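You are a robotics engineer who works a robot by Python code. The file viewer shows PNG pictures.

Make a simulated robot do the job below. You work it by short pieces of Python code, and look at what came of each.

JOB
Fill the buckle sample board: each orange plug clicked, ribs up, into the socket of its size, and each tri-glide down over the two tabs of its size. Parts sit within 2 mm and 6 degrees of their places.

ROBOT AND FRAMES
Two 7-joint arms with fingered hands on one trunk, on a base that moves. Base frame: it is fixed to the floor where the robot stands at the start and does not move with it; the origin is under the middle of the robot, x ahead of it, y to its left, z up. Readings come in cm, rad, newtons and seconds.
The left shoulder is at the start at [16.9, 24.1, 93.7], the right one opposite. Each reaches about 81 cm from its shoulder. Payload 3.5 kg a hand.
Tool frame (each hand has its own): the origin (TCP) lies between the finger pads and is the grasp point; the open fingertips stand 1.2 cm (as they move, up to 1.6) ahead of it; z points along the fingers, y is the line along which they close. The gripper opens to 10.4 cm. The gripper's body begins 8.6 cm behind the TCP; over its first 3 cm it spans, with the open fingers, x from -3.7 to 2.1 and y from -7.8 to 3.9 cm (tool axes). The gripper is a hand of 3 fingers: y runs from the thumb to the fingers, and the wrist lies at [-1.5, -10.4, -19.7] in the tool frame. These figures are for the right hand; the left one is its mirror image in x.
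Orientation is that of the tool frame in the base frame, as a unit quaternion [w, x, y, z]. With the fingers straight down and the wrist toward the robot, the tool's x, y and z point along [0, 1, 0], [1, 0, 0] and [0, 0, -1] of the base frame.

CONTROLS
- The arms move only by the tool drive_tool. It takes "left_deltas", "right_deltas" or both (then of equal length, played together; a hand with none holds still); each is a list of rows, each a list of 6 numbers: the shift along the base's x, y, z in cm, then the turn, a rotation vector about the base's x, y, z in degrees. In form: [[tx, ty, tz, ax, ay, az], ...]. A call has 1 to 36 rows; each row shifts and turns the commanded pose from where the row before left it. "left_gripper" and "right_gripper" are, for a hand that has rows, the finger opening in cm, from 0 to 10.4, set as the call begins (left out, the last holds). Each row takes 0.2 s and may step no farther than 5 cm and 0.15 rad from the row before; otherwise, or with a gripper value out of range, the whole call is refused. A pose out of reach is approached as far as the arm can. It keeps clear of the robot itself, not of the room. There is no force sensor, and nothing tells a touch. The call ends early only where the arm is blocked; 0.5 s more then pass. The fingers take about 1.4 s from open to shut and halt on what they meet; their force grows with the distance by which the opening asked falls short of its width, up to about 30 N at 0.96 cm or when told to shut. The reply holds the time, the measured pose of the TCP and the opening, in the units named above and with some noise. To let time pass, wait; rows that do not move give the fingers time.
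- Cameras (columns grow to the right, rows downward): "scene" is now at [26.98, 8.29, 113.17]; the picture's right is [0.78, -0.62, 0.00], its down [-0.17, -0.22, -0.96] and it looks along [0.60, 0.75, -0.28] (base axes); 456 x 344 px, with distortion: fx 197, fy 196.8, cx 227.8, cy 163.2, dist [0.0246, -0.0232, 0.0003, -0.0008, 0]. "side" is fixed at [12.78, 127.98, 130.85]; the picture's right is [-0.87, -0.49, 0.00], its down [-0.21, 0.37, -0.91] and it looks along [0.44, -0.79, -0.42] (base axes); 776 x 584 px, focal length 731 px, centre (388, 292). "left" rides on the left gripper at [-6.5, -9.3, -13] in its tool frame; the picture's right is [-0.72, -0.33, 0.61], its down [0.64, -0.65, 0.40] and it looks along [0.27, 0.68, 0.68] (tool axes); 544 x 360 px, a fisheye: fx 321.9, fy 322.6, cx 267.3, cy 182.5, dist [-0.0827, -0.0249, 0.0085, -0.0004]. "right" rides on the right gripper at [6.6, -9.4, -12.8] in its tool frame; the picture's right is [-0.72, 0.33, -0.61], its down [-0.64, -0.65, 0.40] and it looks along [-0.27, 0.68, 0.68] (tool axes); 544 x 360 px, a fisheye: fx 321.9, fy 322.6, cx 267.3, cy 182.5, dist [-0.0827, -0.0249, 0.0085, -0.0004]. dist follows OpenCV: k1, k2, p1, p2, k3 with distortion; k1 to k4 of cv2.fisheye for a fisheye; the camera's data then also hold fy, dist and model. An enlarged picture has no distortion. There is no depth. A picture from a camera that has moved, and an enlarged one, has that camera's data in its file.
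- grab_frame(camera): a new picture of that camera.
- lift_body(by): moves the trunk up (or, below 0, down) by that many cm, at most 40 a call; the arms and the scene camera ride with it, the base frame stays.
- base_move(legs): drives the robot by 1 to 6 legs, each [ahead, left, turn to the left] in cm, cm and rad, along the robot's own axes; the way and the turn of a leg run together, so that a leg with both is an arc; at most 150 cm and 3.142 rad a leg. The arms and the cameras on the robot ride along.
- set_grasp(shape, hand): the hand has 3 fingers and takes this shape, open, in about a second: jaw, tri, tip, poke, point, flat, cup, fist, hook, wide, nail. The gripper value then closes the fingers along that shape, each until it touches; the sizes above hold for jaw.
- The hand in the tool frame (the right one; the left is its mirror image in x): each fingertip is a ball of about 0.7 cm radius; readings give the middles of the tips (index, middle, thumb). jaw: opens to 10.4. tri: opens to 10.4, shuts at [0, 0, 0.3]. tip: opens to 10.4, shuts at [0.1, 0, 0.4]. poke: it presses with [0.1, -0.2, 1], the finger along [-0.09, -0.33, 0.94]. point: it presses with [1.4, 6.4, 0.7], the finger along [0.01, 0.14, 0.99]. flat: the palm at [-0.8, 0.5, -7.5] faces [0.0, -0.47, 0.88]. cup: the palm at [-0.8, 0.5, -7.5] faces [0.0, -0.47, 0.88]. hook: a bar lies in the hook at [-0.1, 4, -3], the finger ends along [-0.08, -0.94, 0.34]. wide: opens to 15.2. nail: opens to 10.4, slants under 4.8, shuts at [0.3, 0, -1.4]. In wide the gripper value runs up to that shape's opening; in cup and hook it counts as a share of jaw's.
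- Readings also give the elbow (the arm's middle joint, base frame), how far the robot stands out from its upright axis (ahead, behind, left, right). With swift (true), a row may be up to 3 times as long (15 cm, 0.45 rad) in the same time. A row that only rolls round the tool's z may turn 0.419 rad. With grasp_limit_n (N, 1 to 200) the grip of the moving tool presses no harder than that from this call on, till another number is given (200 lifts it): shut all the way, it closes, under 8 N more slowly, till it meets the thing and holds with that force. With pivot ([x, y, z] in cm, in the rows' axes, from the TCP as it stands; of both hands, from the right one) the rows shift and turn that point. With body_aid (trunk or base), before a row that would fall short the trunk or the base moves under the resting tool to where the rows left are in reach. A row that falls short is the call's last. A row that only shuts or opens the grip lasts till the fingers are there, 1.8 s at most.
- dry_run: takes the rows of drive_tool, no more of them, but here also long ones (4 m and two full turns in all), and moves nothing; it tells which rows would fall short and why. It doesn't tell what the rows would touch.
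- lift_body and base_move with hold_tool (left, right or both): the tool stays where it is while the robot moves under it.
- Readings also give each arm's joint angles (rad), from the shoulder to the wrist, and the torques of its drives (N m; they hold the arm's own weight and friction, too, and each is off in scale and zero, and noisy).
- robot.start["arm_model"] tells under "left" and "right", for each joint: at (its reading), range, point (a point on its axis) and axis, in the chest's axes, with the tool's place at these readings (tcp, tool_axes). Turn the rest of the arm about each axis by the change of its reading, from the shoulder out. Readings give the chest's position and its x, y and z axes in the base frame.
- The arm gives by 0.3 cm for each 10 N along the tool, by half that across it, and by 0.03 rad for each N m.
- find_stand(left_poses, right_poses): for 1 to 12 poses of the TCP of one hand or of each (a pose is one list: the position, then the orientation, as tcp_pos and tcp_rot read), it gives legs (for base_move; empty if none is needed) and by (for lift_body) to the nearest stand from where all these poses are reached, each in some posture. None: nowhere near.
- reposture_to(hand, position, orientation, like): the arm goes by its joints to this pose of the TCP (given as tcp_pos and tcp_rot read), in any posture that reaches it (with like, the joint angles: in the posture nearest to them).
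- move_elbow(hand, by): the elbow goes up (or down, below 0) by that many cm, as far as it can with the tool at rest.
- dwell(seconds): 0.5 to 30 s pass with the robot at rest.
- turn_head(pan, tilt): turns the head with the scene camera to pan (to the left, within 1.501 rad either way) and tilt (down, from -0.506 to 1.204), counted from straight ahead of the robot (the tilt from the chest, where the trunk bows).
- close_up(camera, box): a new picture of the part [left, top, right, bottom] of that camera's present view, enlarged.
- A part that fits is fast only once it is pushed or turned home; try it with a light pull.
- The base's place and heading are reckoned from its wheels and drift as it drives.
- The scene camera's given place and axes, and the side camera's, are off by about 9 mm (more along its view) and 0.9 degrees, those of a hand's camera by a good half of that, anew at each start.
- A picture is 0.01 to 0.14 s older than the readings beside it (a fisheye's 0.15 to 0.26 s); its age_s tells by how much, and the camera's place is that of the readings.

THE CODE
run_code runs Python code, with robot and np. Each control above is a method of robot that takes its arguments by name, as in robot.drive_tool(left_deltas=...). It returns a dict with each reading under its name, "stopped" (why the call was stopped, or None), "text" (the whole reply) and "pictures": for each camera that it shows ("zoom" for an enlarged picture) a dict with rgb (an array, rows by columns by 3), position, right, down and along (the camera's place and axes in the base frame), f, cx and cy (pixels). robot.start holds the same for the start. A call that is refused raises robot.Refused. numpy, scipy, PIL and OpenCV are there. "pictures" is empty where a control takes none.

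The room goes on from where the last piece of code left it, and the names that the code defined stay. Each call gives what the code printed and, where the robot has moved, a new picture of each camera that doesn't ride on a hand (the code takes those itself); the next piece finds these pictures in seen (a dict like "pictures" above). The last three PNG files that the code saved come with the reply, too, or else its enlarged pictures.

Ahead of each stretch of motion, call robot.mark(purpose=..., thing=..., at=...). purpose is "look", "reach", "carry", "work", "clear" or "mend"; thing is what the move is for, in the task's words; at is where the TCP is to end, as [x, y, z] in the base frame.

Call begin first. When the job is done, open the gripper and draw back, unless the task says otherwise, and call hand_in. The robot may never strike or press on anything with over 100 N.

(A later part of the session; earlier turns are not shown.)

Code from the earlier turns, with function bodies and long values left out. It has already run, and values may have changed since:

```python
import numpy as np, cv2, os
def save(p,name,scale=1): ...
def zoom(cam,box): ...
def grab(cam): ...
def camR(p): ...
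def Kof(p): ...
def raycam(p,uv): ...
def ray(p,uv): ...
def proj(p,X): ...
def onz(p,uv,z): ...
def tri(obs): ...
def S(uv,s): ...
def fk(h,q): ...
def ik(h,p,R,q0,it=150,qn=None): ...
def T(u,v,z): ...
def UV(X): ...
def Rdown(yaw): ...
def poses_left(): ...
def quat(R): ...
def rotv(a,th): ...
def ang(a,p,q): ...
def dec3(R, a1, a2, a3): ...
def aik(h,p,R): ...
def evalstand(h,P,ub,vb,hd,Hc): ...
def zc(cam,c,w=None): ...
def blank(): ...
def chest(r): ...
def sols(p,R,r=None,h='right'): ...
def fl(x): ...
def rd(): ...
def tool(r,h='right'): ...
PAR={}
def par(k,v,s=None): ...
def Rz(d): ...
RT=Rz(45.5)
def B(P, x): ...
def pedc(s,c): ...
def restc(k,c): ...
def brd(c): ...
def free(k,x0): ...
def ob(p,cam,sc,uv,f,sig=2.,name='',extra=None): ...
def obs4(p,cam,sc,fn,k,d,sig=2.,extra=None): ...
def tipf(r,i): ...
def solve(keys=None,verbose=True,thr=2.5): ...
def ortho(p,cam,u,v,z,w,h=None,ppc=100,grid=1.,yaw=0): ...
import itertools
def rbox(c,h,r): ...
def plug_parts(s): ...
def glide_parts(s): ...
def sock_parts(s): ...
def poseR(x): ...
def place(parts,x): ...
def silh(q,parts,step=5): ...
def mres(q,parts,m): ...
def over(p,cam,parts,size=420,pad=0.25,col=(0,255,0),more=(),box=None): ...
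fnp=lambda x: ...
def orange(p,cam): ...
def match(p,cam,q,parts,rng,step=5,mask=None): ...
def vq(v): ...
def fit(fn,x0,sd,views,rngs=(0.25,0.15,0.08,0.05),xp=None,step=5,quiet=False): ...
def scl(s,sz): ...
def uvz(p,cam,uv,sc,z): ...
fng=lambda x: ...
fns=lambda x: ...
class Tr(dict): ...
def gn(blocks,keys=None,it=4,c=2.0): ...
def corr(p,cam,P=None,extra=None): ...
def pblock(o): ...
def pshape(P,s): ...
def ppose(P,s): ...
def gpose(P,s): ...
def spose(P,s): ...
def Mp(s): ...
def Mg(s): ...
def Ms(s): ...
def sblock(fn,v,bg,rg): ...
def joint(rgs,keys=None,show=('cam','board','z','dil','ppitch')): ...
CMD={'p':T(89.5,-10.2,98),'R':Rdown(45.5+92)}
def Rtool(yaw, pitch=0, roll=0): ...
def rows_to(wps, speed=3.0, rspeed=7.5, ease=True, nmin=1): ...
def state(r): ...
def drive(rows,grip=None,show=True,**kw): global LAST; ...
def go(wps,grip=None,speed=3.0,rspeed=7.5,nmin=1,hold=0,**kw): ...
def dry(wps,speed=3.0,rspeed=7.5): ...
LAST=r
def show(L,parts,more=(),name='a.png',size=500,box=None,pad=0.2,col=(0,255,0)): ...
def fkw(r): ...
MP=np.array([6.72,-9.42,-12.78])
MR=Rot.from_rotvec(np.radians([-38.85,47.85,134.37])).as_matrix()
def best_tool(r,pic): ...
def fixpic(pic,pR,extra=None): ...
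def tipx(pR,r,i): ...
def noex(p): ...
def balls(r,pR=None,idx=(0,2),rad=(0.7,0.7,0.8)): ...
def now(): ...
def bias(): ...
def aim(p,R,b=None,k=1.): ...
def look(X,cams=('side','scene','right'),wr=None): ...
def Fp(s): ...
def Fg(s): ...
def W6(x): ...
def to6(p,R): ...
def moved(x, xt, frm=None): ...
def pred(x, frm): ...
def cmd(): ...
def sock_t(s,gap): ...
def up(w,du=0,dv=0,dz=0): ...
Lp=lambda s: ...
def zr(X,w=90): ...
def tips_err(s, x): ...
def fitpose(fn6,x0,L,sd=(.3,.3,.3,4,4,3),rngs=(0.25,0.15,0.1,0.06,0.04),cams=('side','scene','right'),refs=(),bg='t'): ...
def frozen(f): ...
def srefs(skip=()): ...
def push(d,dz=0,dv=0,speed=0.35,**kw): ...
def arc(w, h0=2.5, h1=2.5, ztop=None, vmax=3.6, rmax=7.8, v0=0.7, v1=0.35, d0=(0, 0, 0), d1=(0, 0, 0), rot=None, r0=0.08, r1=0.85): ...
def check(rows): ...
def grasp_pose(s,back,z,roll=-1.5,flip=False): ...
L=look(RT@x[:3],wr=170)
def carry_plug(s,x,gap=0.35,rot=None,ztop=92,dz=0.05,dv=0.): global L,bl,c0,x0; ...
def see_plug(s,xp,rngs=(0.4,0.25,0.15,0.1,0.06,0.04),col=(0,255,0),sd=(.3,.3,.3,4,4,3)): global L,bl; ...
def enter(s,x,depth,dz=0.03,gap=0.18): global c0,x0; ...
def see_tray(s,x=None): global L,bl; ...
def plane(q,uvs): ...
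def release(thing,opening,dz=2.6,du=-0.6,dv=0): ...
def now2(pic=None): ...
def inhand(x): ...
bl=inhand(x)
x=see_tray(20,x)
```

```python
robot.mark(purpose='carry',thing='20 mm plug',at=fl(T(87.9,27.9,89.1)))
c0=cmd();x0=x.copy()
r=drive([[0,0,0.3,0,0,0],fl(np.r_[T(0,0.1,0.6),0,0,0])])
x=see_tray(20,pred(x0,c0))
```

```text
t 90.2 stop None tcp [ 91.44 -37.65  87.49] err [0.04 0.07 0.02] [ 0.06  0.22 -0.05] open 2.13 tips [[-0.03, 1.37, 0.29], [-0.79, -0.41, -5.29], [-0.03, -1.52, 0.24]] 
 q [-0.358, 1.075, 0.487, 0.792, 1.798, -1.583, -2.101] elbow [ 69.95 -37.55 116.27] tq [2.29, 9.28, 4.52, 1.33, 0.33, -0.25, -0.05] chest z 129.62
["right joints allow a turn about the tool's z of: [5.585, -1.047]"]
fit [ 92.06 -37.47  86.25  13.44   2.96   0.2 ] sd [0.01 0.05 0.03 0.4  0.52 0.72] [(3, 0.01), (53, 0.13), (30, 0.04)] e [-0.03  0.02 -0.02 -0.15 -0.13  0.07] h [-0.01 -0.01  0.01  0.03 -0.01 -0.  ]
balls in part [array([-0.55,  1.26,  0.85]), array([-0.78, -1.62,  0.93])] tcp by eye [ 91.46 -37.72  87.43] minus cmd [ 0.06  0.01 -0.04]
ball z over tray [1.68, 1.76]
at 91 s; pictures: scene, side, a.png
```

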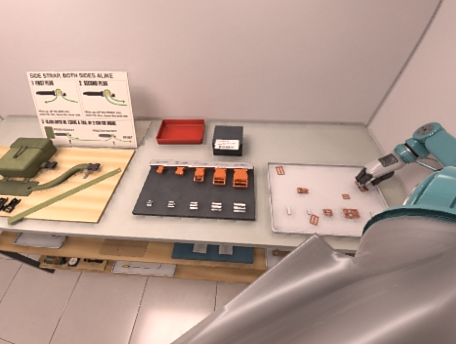

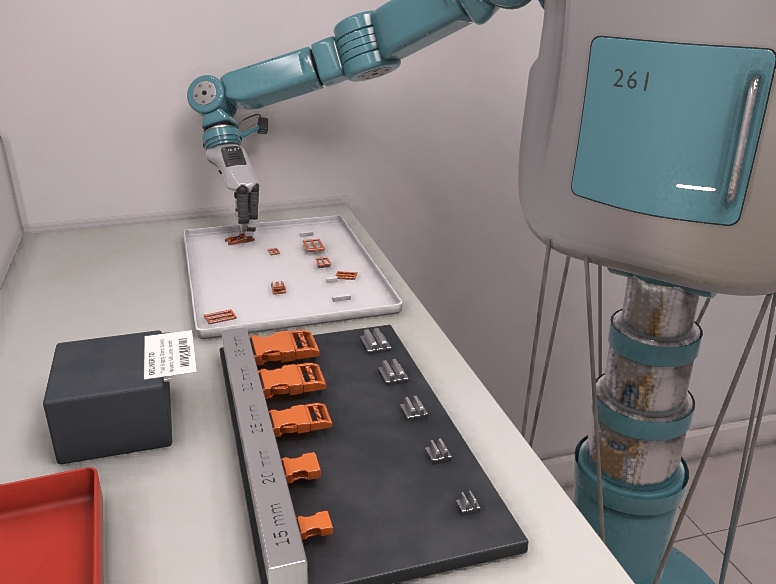

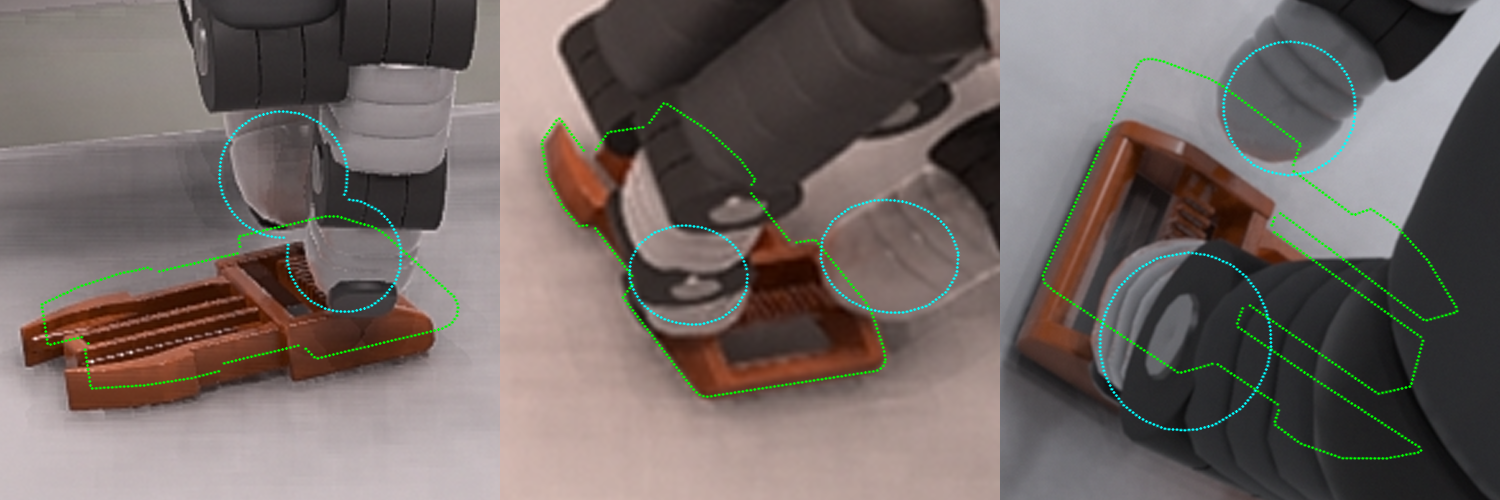

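```python
robot.mark(purpose='mend',thing='20 mm plug',at=fl(CMD['p']+[0,0,1.5]))
r=go([up(cmd(),0,0.1,1.5)],speed=0.8,grip=3.8,show=False)
r=robot.set_grasp(shape='nail',hand='right');LAST=r;state(r)
r=go([up(cmd(),0,-0.1,-1.2)],speed=0.4,grip=3.6,hold=2)
x=ppose(PAR,20);L=look(RT@(x[:3]+[0,0,1]),wr=170)
x=fitpose(Fp(20),x,L);bl=inhand(x)
show(L,Fp(20)(x),[(bl,(0,255,255))],pad=0.35)
```

```text
t 92.6 stop None tcp [ 91.53 -37.73  89.05] err [ 0.13 -0.1   0.08] [ 0.06  0.22 -0.05] open 10.01 tips [[0.03, 5.38, 0.42], [-0.8, -0.33, -4.64], [0.0, -5.84, 0.18]] 
 q [-0.447, 1.098, 0.536, 0.855, 1.85, -1.578, -2.065] elbow [ 69.83 -38.26 117.09] tq [1.64, 8.79, 5.22, 1.6, 0.37, -0.22, -0.04] chest z 129.59
t 94.4 stop None tcp [ 91.57 -37.63  87.71] err [ 0.17  0.1  -0.06] [ 0.06  0.22 -0.05] open 3.63 tips [[0.19, 2.43, -1.43], [-0.9, -0.43, -4.84], [0.1, -2.69, -1.49]] 
 q [-0.384, 1.089, 0.48, 0.806, 1.834, -1.571, -2.096] elbow [ 70.16 -37.75 116.48] tq [1.32, 9.45, 5.08, 1.58, 0.37, -0.23, -0.01] chest z 129.59
["right joints allow a turn about the tool's z of: [5.585, -1.222]"]
fit [ 92.33 -37.83  85.82  14.06   2.49  -0.26] sd [0.01 0.05 0.02 0.19 0.14 0.19] [(89, 0.03), (54, 0.07), (108, 0.05)] e [ 0.   -0.02  0.06  0.09 -0.04  0.04] h [ 0.01 -0.   -0.01  0.01  0.01 -0.  ]
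balls in part [array([-0.85,  2.9 ,  3.25]), array([-1.21, -2.2 ,  3.31])] tcp by eye [ 91.5  -37.55  87.68] minus cmd [ 0.1   0.18 -0.09]
at 94 s; pictures: scene, side, a.png
```

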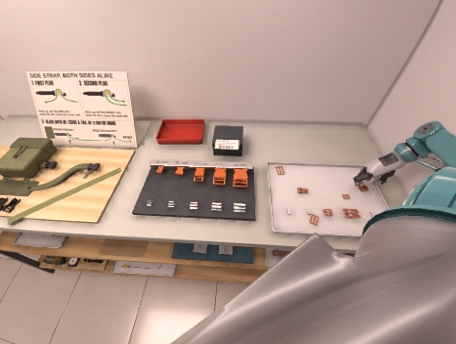

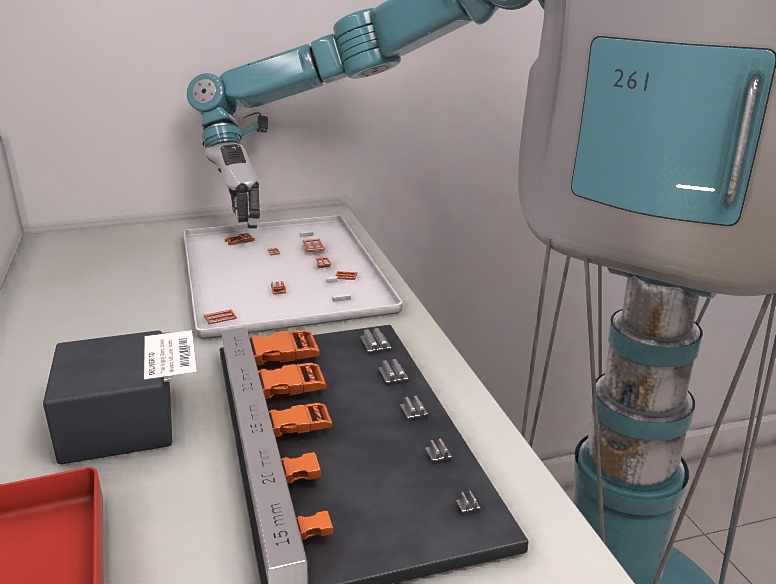

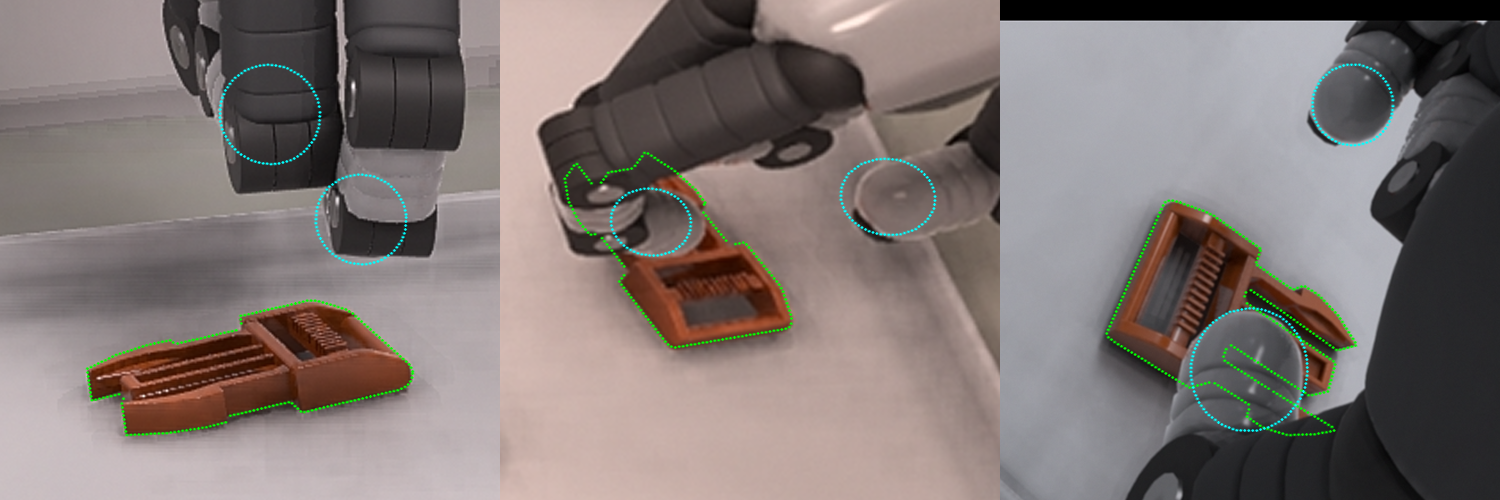

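```python
PAR['p20']=x[[0,1,3]].copy();x20=x.copy()
pR=now2();tp=[b.mean(0) for b in bl]
N1={'ri':zr(tp[0]+[0,0,-.3]),'rt':zr(tp[1]+[0,0,-.3]),'h':look((tp[0]+tp[1])/2,cams=('scene',))['scene']}
def crop(p,cam,X,w,size=700):
    box=X+w/2*np.array(list(itertools.product([-1,1],repeat=3)))*0.6
    return over(p,cam,[box],size,0,col=None,box=box)
save(np.hstack([cv2.resize(N1['ri']['rgb'],(680,680),interpolation=cv2.INTER_CUBIC),cv2.resize(N1['rt']['rgb'],(680,680),interpolation=cv2.INTER_CUBIC)]),'a.png')
uv=proj(corr(N1['h'],'scene'),tp);c=uv.mean(0).astype(int);print(uv,c)
save(N1['h']['rgb'][c[1]-60:c[1]+50,c[0]-90:c[0]+90],'b.png',7)
print(proj(corr(N1['ri'],'right'),tp[0])*1.25,proj(corr(N1['rt'],'right'),tp[1])*1.25+[680,0],(uv-[c[0]-90,c[1]-60])*7)
```

```text
[[185.43 175.97]
 [272.5  166.72]] [228 171]
[[363.93 322.23]] [[1059.9   298.77]] [[332.   454.78]
 [941.47 390.03]]
at 94 s; pictures: a.png, b.png
```

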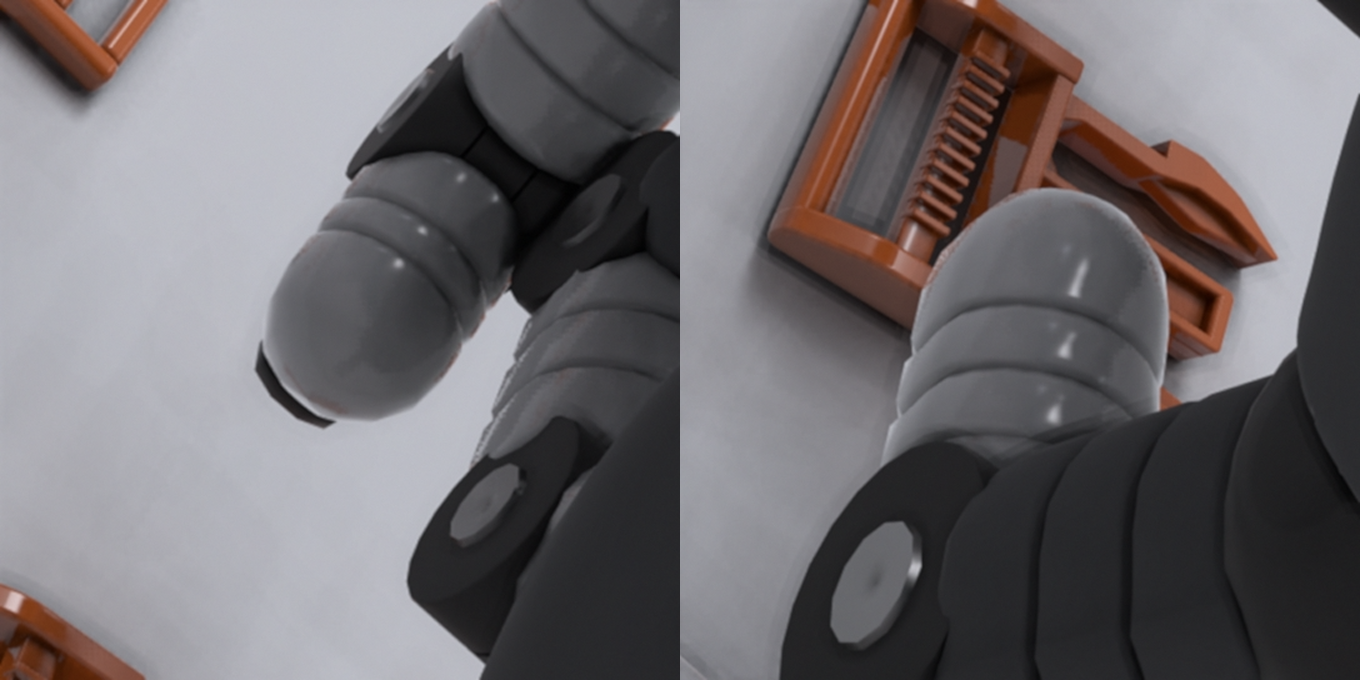

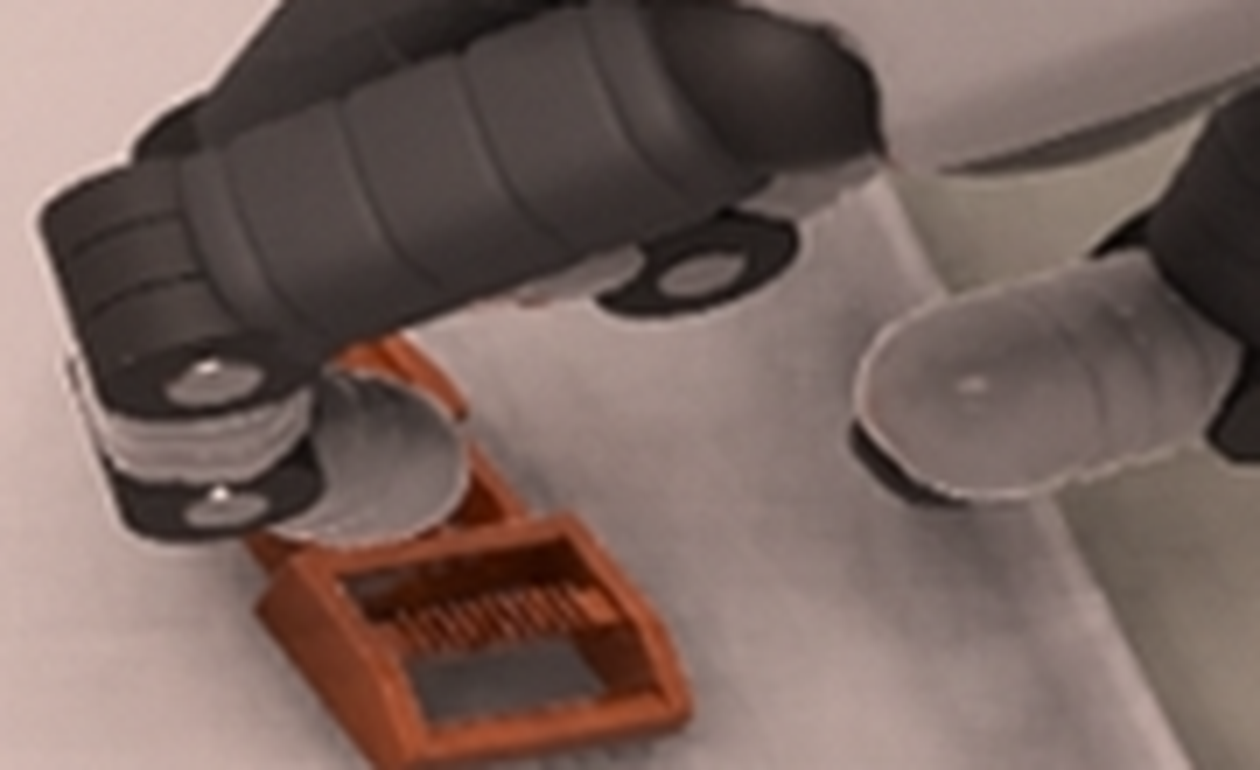

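```python
def in_plane(q,uv,X0,n):
    d=ray(q,uv)[0];return q['position']+d*((X0-q['position'])@n)/(d@n)
q=corr(N1['h'],'scene');o=np.array([c[0]-90,c[1]-60]);Rt=pR[1]
cb=in_plane(q,np.array([968,392])/7+o,tp[1],Rt[:,0]);nl=in_plane(q,np.array([878,466])/7+o,tp[1],Rt[:,0]);print('thumb nail',Rt.T@(nl-cb),'ball vs reading',Rt.T@(cb-tp[1]))
def nail_pose(xpart,local,yaw_off,zc,roll=1.0,mid=(0.2,-0.1,-1.45)):
    g=xpart[:3]+poseR(xpart)@np.array(local);R=Rtool(xpart[3]+yaw_off,0,roll);return T(g[0],g[1],zc)-R@np.array(mid),R
w=nail_pose(x20,[-0.85,0,0],90,86.76,1.2);print(UV(w[0]),'wrist',UV(w[0]+w[1]@[-1.5,-10.4,-19.7]))
w=up(w,-0.05,-0.08,0)
robot.mark(purpose='reach',thing='20 mm plug',at=fl(w[0]))
r=go([w],speed=0.7,rspeed=3)
x=see_tray(20,x20)
```

```text
thumb nail [0.   0.21 1.01] ball vs reading [ 0.   -0.26  0.06]
[ 91.68 -37.92  85.31] wrist [ 95.57 -47.24 105.22]
t 95.9 stop None tcp [ 91.81 -37.83  85.33] err [0.18 0.17 0.02] [ 0.38  0.04 -0.07] open 3.65 tips [[0.2, 2.51, -1.31], [-0.93, -0.42, -4.62], [0.18, -2.57, -1.46]] 
 q [-0.124, 1.087, 0.276, 0.593, 1.749, -1.609, -2.271] elbow [ 72.58 -35.57 116.12] tq [2.41, 10.28, 3.85, 1.72, 0.25, -0.17, -0.02] chest z 129.59
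["right joints allow a turn about the tool's z of: [1.396, -0.349]"]
fit [ 92.34 -37.84  85.81  14.02   2.49  -0.46] sd [0.01 0.04 0.02 0.22 0.23 0.2 ] [(45, 0.04), (40, 0.05), (98, 0.04)] e [-0.03 -0.02  0.05  0.13 -0.2   0.  ] h [ 0.01 -0.   -0.    0.01  0.   -0.  ]
balls in part [array([-0.78,  2.72,  0.75]), array([-0.76, -2.36,  0.93])] tcp by eye [ 91.77 -37.78  85.3 ] minus cmd [ 0.14  0.22 -0.01]
ball z over tray [1.13, 1.35]
at 96 s; pictures: scene, side, a.png
```

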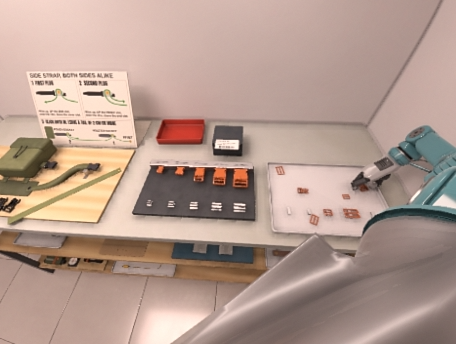

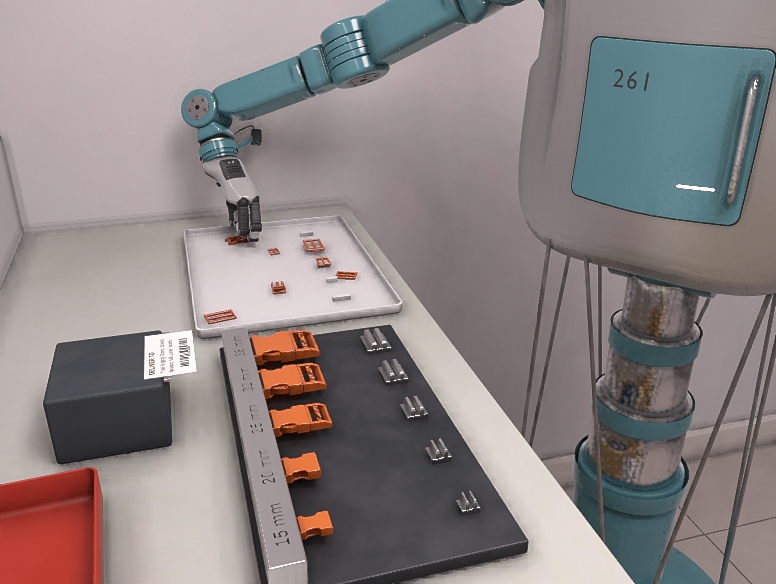

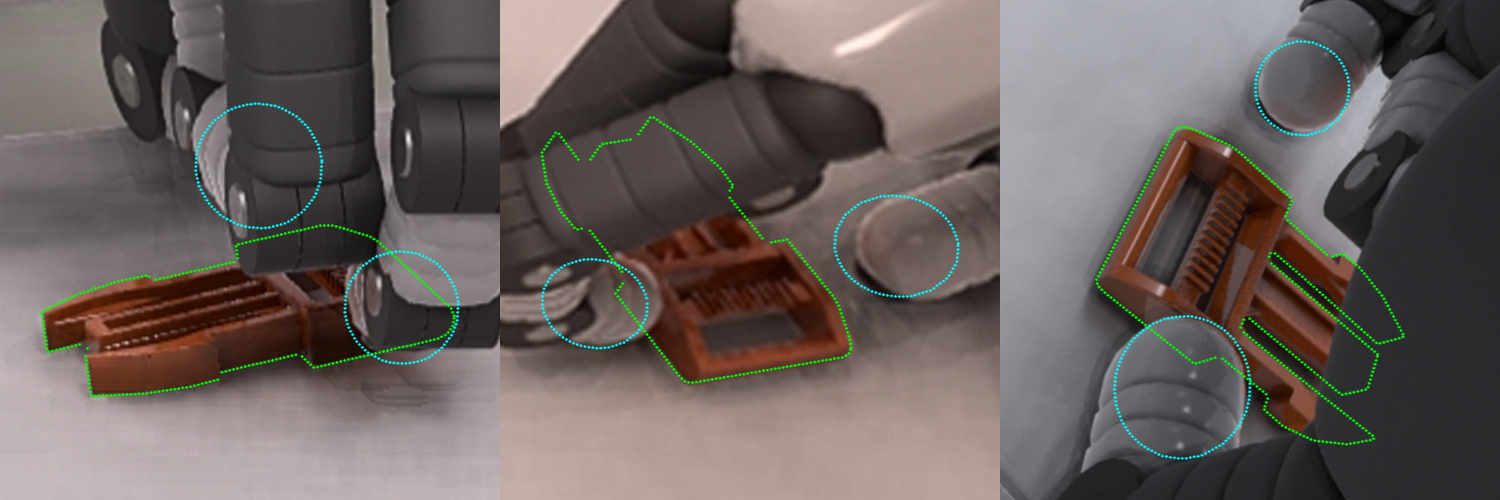

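```python
r=drive([[0.]*6]*4,grip=0,grasp_limit_n=6)
x=see_tray(20,x)
```

```text
t 98.0 stop None tcp [ 91.8  -37.85  85.34] err [0.17 0.15 0.03] [ 0.27  0.07 -0.07] open 1.97 tips [[0.36, 1.69, -1.31], [-0.85, -0.26, -5.64], [0.31, -1.94, -1.41]] 
 q [-0.126, 1.089, 0.276, 0.595, 1.749, -1.607, -2.271] elbow [ 72.79 -35.48 115.76] tq [2.63, 10.18, 3.77, 1.4, 0.26, -0.2, -0.05] chest z 129.59
["right joints allow a turn about the tool's z of: [1.396, -0.349]"]
fit [ 92.33 -37.89  85.82  12.82   1.01  -0.78] sd [0.01 0.04 0.02 0.21 0.22 0.19] [(47, 0.03), (35, 0.08), (86, 0.05)] e [-0.01 -0.    0.04  0.05 -0.16  0.01] h [ 0.01 -0.   -0.    0.01  0.   -0.  ]
balls in part [array([-0.9 ,  1.88,  0.79]), array([-0.77, -1.75,  0.9 ])] tcp by eye [ 91.81 -37.82  85.31] minus cmd [0.18 0.18 0.  ]
ball z over tray [1.15, 1.31]
at 98 s; pictures: scene, side, a.png
```

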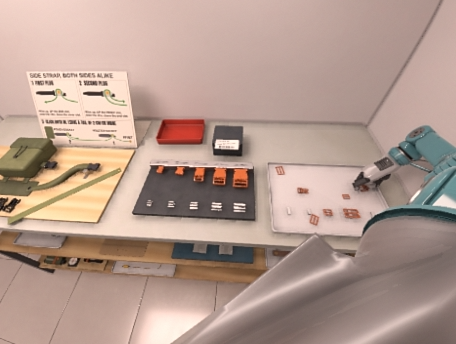

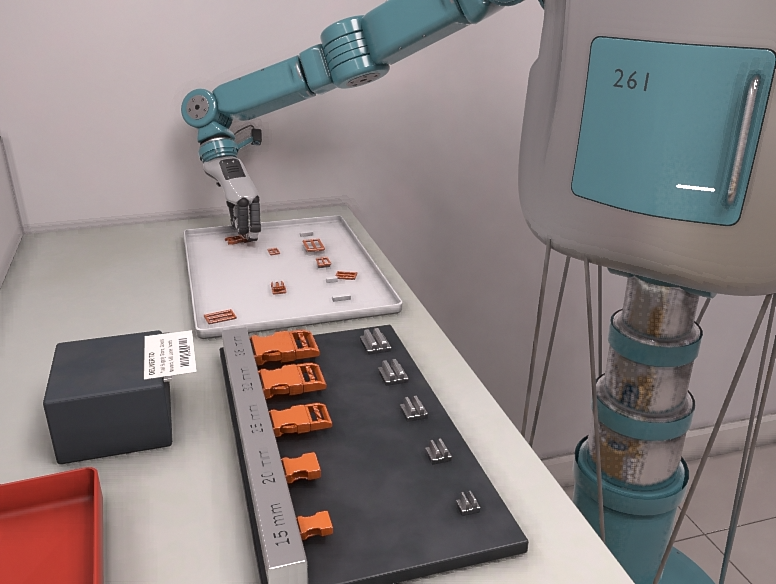

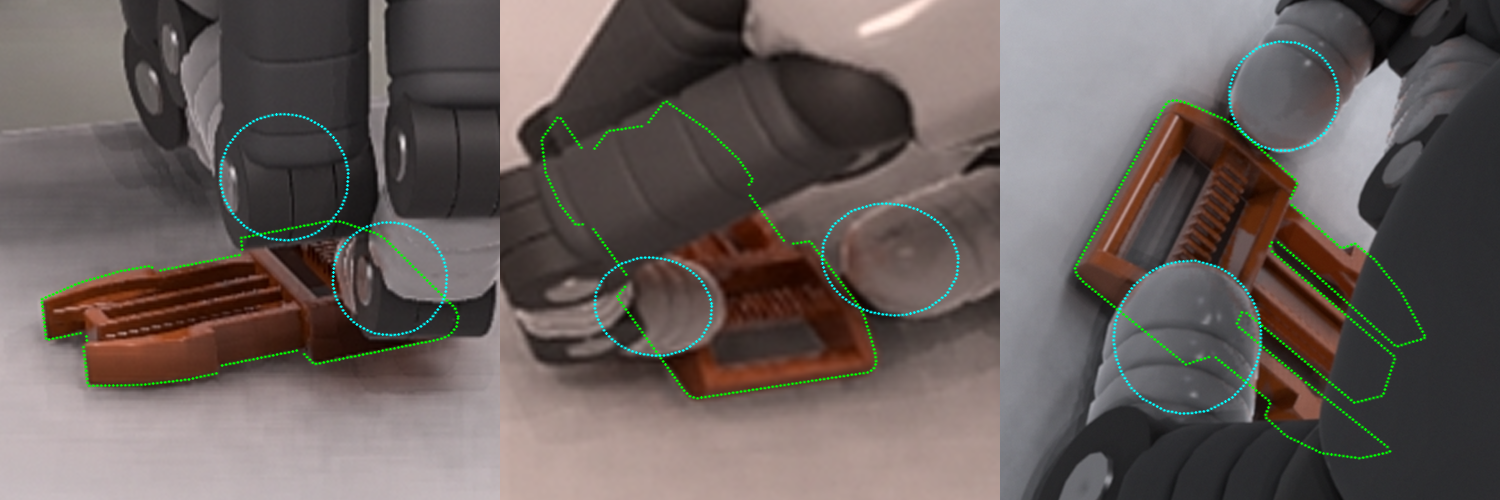

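```python
robot.mark(purpose='carry',thing='20 mm plug',at=fl(T(88,27.9,87.8)))
c0=cmd();x0=x.copy()
r=drive([[0,0,d,0,0,0] for d in(0.1,0.12,0.18,0.25,0.35)])
x=see_tray(20,pred(x0,c0))
```

```text
t 99.4 stop None tcp [ 91.79 -38.04  86.37] err [ 0.16 -0.04  0.06] [ 0.27  0.07 -0.23] open 1.96 tips [[0.36, 1.69, -1.31], [-0.93, -0.31, -5.96], [0.31, -1.94, -1.41]] 
 q [-0.199, 1.1, 0.326, 0.658, 1.773, -1.609, -2.234] elbow [ 72.2  -36.06 116.31] tq [2.8, 10.32, 4.07, 1.22, 0.29, -0.34, -0.03] chest z 129.59
["right joints allow a turn about the tool's z of: [1.396, -0.873]"]
fit [ 92.27 -37.97  86.73  12.58   1.91  -0.84] sd [0.01 0.04 0.02 0.22 0.17 0.19] [(71, 0.07), (35, 0.06), (147, 0.05)] e [-0.   -0.    0.04  0.04 -0.12 -0.06] h [ 0.01 -0.   -0.    0.01  0.01 -0.  ]
balls in part [array([-0.93,  1.83,  0.85]), array([-0.79, -1.8 ,  0.96])] tcp by eye [ 91.76 -37.94  86.29] minus cmd [ 0.12  0.06 -0.01]
ball z over tray [2.13, 2.29]
at 99 s; pictures: scene, side, a.png
```

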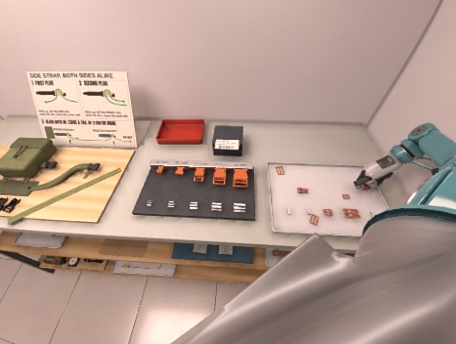

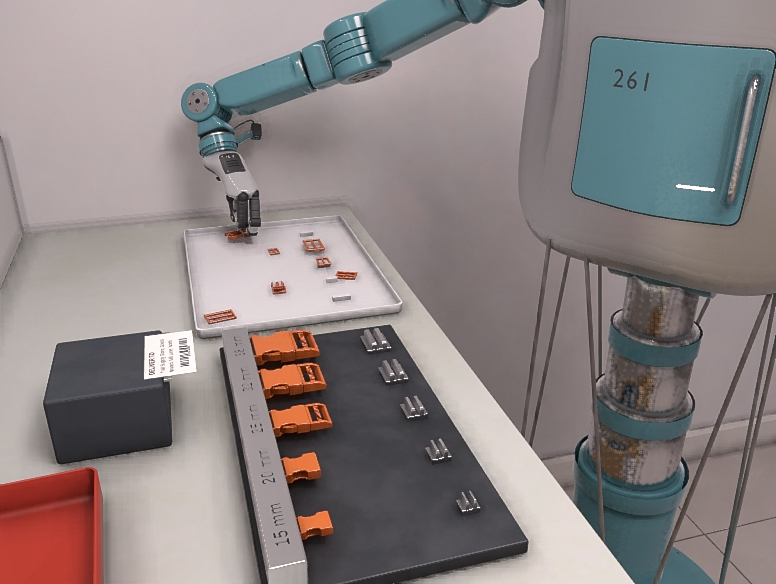

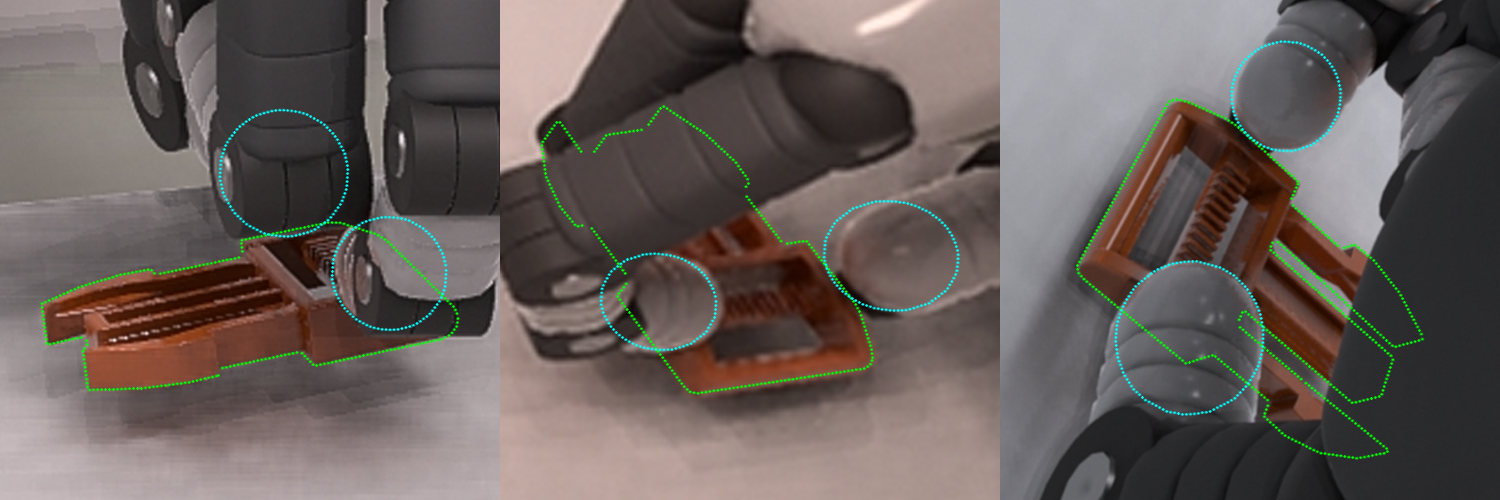

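```python
def carry_plug(s,x,gap=0.35,rot=None,ztop=92,dz=0.05,dv=0.,h0=2.5,d0=(0,0,0),v0=0.4):
    global c0,x0,L,bl
    c0=cmd();x0=x.copy();w=up(moved(x,sock_t(s,Lp(s)+gap)),0,dv,dz)
    rows=arc(w,h0=h0,h1=2.2,ztop=ztop,d0=d0,d1=(-0.8,0,0),rot=rot,v0=v0)
    if not check(rows):return x
    robot.mark(purpose='carry',thing=f'{s} mm plug',at=fl(w[0]))
    drive(rows)
    return see_plug(s,pred(x0,c0))
x=carry_plug(20,x,gap=0.4,ztop=91,h0=1.5,d0=(-0.3,1,0),v0=0.6,dz=0.08,dv=0.08)
```

```text
26 rows: every row is in reach
t 105.0 stop None tcp [88.3  27.99 88.  ] err [ 0.26 -0.03 -0.01] [0.12 0.18 0.07] open 1.94 tips [[0.36, 1.69, -1.31], [-0.93, -0.31, -5.96], [0.31, -1.94, -1.41]] 
 q [0.744, 0.272, -0.642, 1.213, 0.873, -1.084, -0.56] elbow [ 76.1   -6.96 107.87] tq [13.69, 0.46, 4.44, 5.68, 0.22, 0.5, 0.0] chest z 129.51
["right joints allow a turn about the tool's z of: [2.269, -0.698]"]
fit [88.94 28.   88.41  0.97  0.59  0.54] sd [0.01 0.01 0.01 0.2  0.2  0.23] [(98, 0.03), (80, 0.29), (144, 0.09), (12, 0.21), (31, 0.17), (7, 0.18)] e [ 0.07  0.   -0.   -0.05  0.24 -0.06] h [ 0.02  0.   -0.02 -0.01  0.   -0.  ]
tip [-0.11  0.17  0.01] front [-2.85  0.16  0.04] yaw,pitch,roll [0.19 0.59 0.54]
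balls in part [array([-1.  ,  1.78,  0.93]), array([-0.87, -1.85,  1.07])] tcp by eye [88.4  28.08 88.07] minus cmd [0.36 0.06 0.06]
at 105 s; pictures: scene, side, a.png
```

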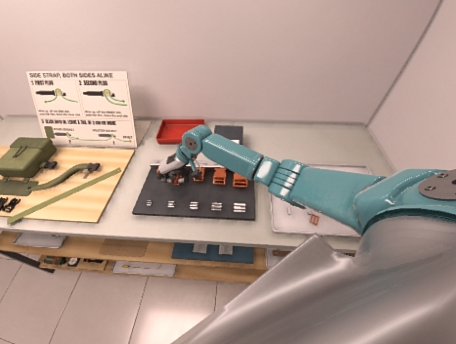

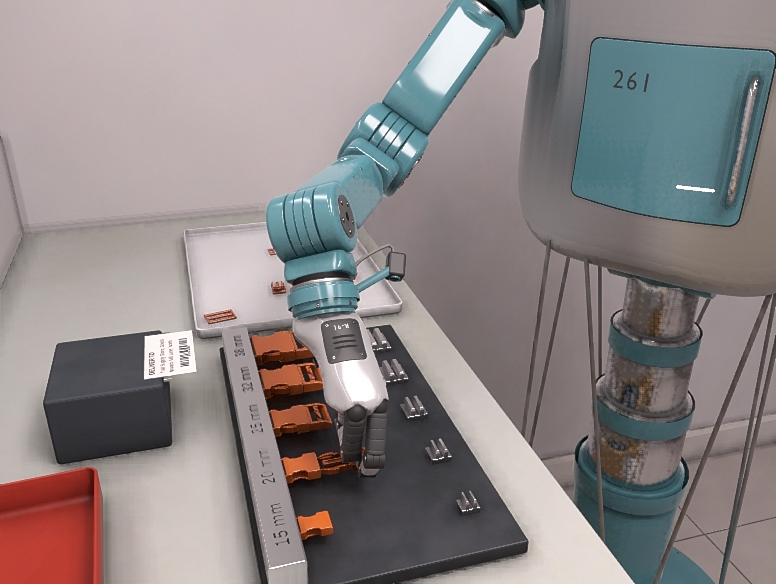

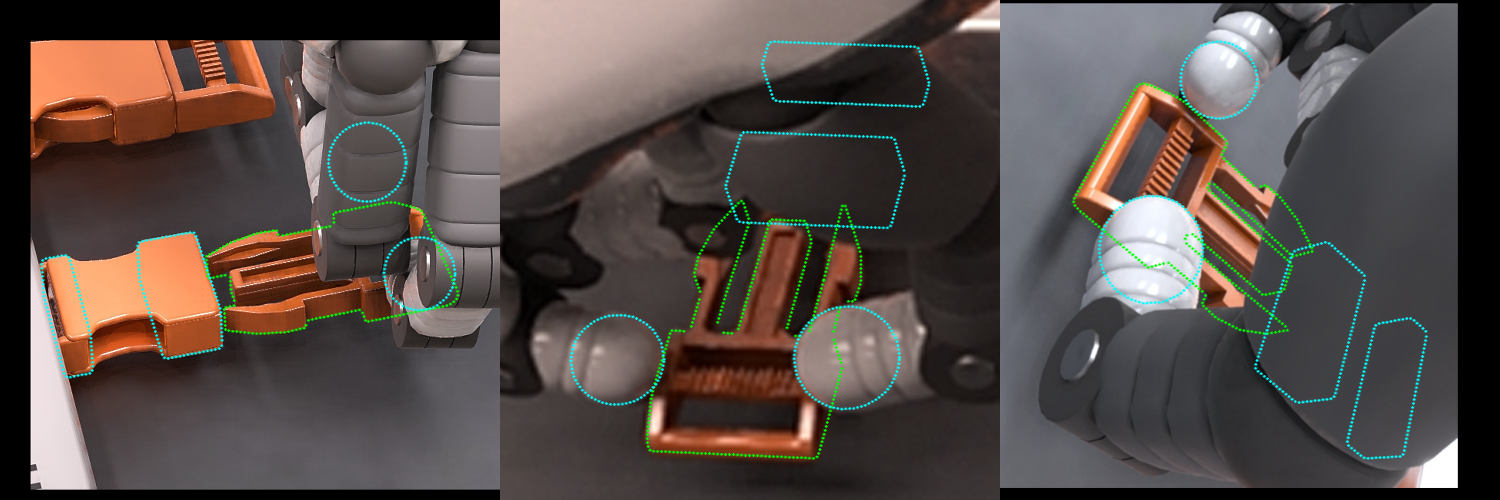

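```python
x=enter(20,x,0.85,dz=0.02,gap=0.14)
```

```text
t 106.5 stop None tcp [89.03 27.83 88.07] err [ 0.02 -0.04  0.08] [0.04 0.16 0.25] open 1.86 tips [[0.28, 1.64, -1.41], [-0.93, -0.31, -5.96], [0.18, -2.02, -1.4]] 
 q [0.763, 0.271, -0.642, 1.182, 0.878, -1.086, -0.581] elbow [ 76.4   -6.38 107.91] tq [15.23, 0.45, 4.66, 4.81, 0.07, 0.56, -0.05] chest z 129.51
["right joints allow a turn about the tool's z of: [2.269, -0.698]"]
fit [89.85 27.78 88.47  2.38  2.73  3.47] sd [0.01 0.01 0.01 0.2  0.24 0.23] [(60, 0.06), (57, 0.22), (132, 0.08), (13, 0.09), (17, 0.12), (11, 0.07)] e [ 0.1   0.02 -0.04 -0.12  0.43  0.02] h [ 0.02  0.   -0.02 -0.01  0.   -0.  ]
tip [ 0.79  0.01 -0.03] front [-1.94 -0.07  0.1 ] yaw,pitch,roll [1.6  2.73 3.47]
balls in part [array([-0.94,  1.87,  0.96]), array([-0.86, -1.78,  1.22])] tcp by eye [89.3  27.92 88.21] minus cmd [0.29 0.04 0.22]
at 107 s; pictures: scene, side, a.png
```

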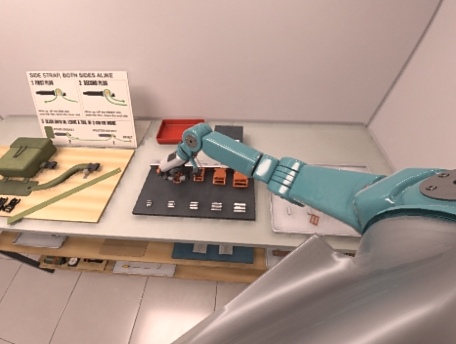

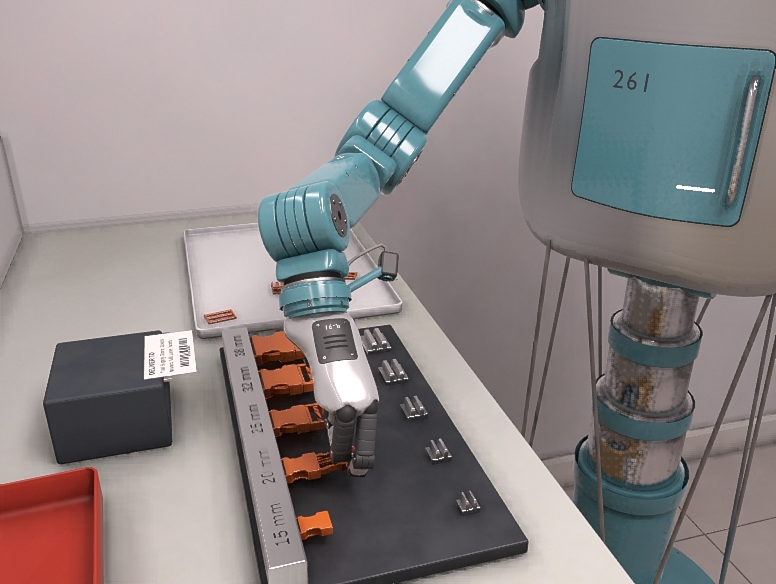

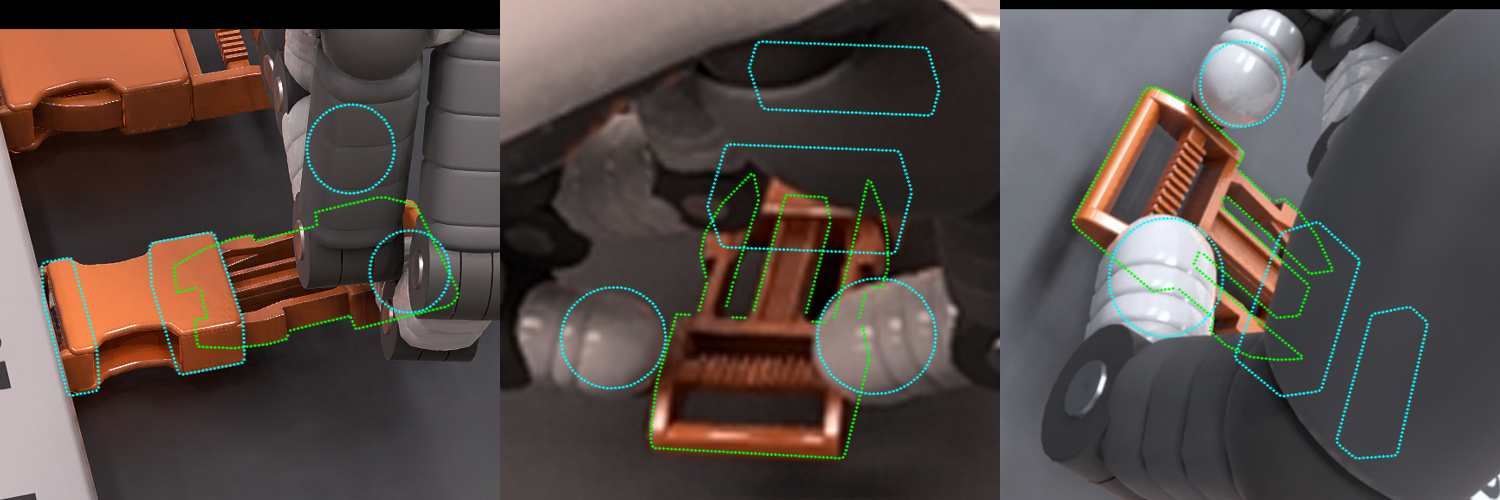

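```python
c0=cmd();x0=x.copy()
rows=[fl(np.r_[T(0.15,0.04,-0.14),0,0,0]),fl(np.r_[T(0.3,0.04,-0.08),0,0,0])]+[fl(np.r_[T(0.33,0.005,0),0,0,0])]*3
r=drive(rows,grip=0,grasp_limit_n=9)
xp=spose(PAR,20);xp[0]-=0.7
x=see_plug(20,xp,rngs=(0.5,0.3,0.2,0.1,0.06,0.04))
```

```text
t 108.0 stop None tcp [90.46 28.08 87.81] err [0.01 0.11 0.04] [0.3  0.18 0.26] open 0.01 tips [[0.45, 0.46, -1.32], [-0.77, -0.45, -4.69], [0.32, -0.76, -1.43]] 
 q [0.798, 0.257, -0.634, 1.096, 0.906, -1.068, -0.641] elbow [ 76.72  -5.68 108.82] tq [14.37, 0.5, 4.24, 5.6, 0.22, 0.47, 0.0] chest z 129.51
["right joints allow a turn about the tool's z of: [2.269, -0.524]"]
fit [ 90.8   27.95  88.27   1.58  -5.39 -18.27] sd [0.01 0.01 0.01 0.4  0.27 0.7 ] [(26, 0.15), (17, 1.05), (16, 0.07), (25, 0.24), (30, 0.29), (15, 0.16)] e [-0.02  0.12 -0.03 -0.58 -0.1   0.05] h [ 0.01 -0.   -0.01 -0.    0.    0.  ]
tip [1.74 0.13 0.15] front [-0.99  0.09 -0.1 ] yaw,pitch,roll [  0.8   -5.39 -18.27]
balls in part [array([-0.55,  0.09,  0.94]), array([-0.4 , -1.1 ,  0.68])] tcp by eye [90.69 27.85 87.79] minus cmd [ 0.24 -0.12  0.02]
at 108 s; pictures: scene, side, a.png
```

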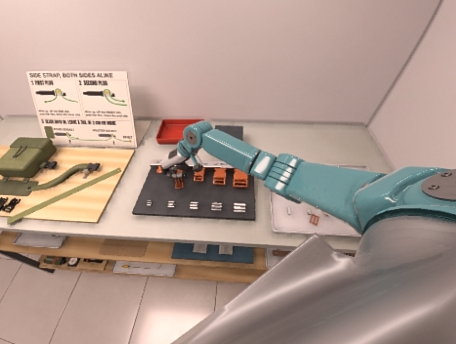

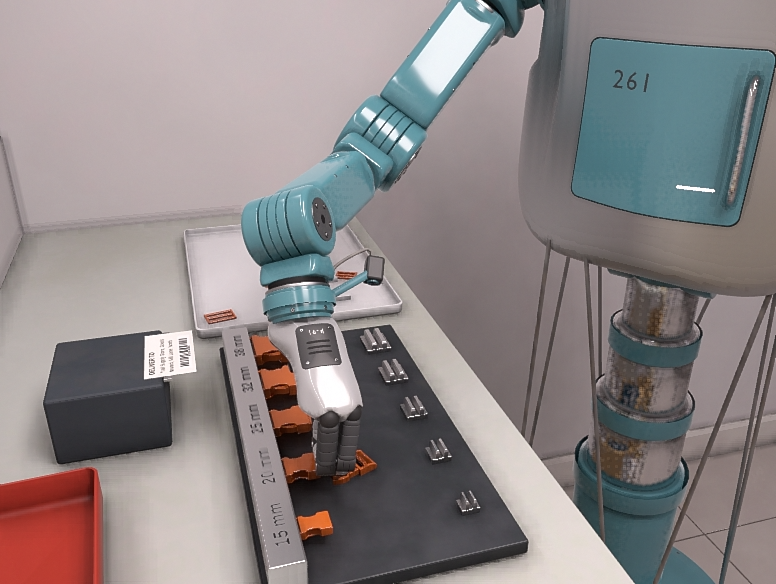

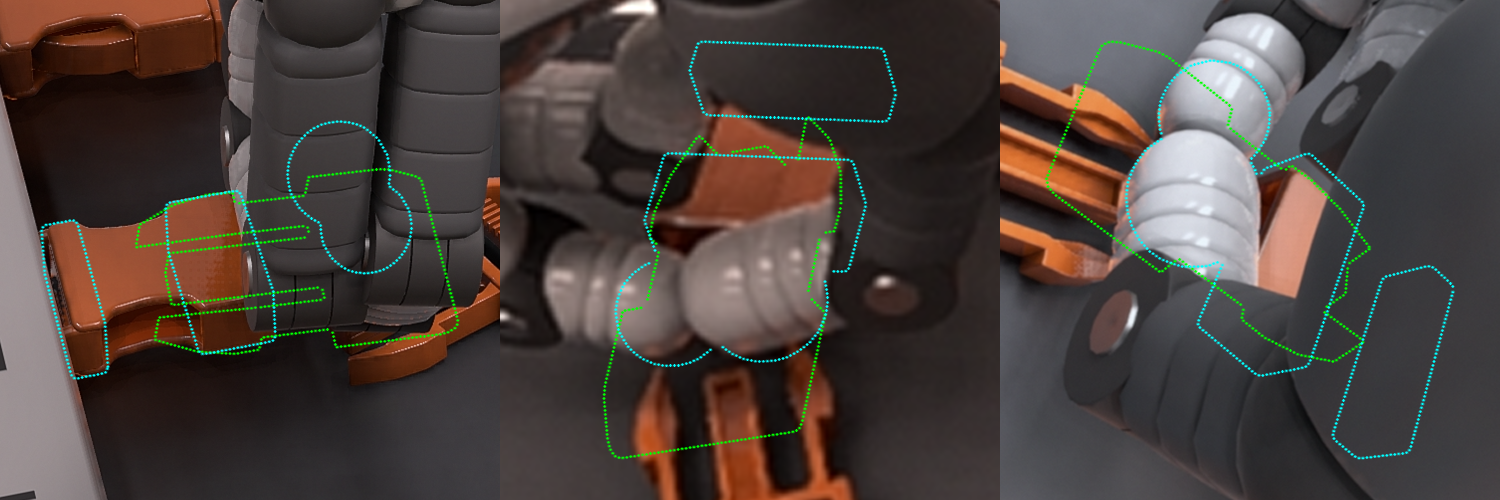

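```python
L=look(T(87.2,27.5,87),wr=170)
a,b=UV(onz(corr(seen['side'],'side'),[(335,483),(372,462)],87.1));print(a,b)
show(L,Fp(20)(np.array([86.6,27.3,87.03,12,2.4,0])),pad=0.8)
```

```text
[90.53 29.27 87.1 ] [86.52 27.29 87.1 ]
at 108 s; pictures: a.png
```

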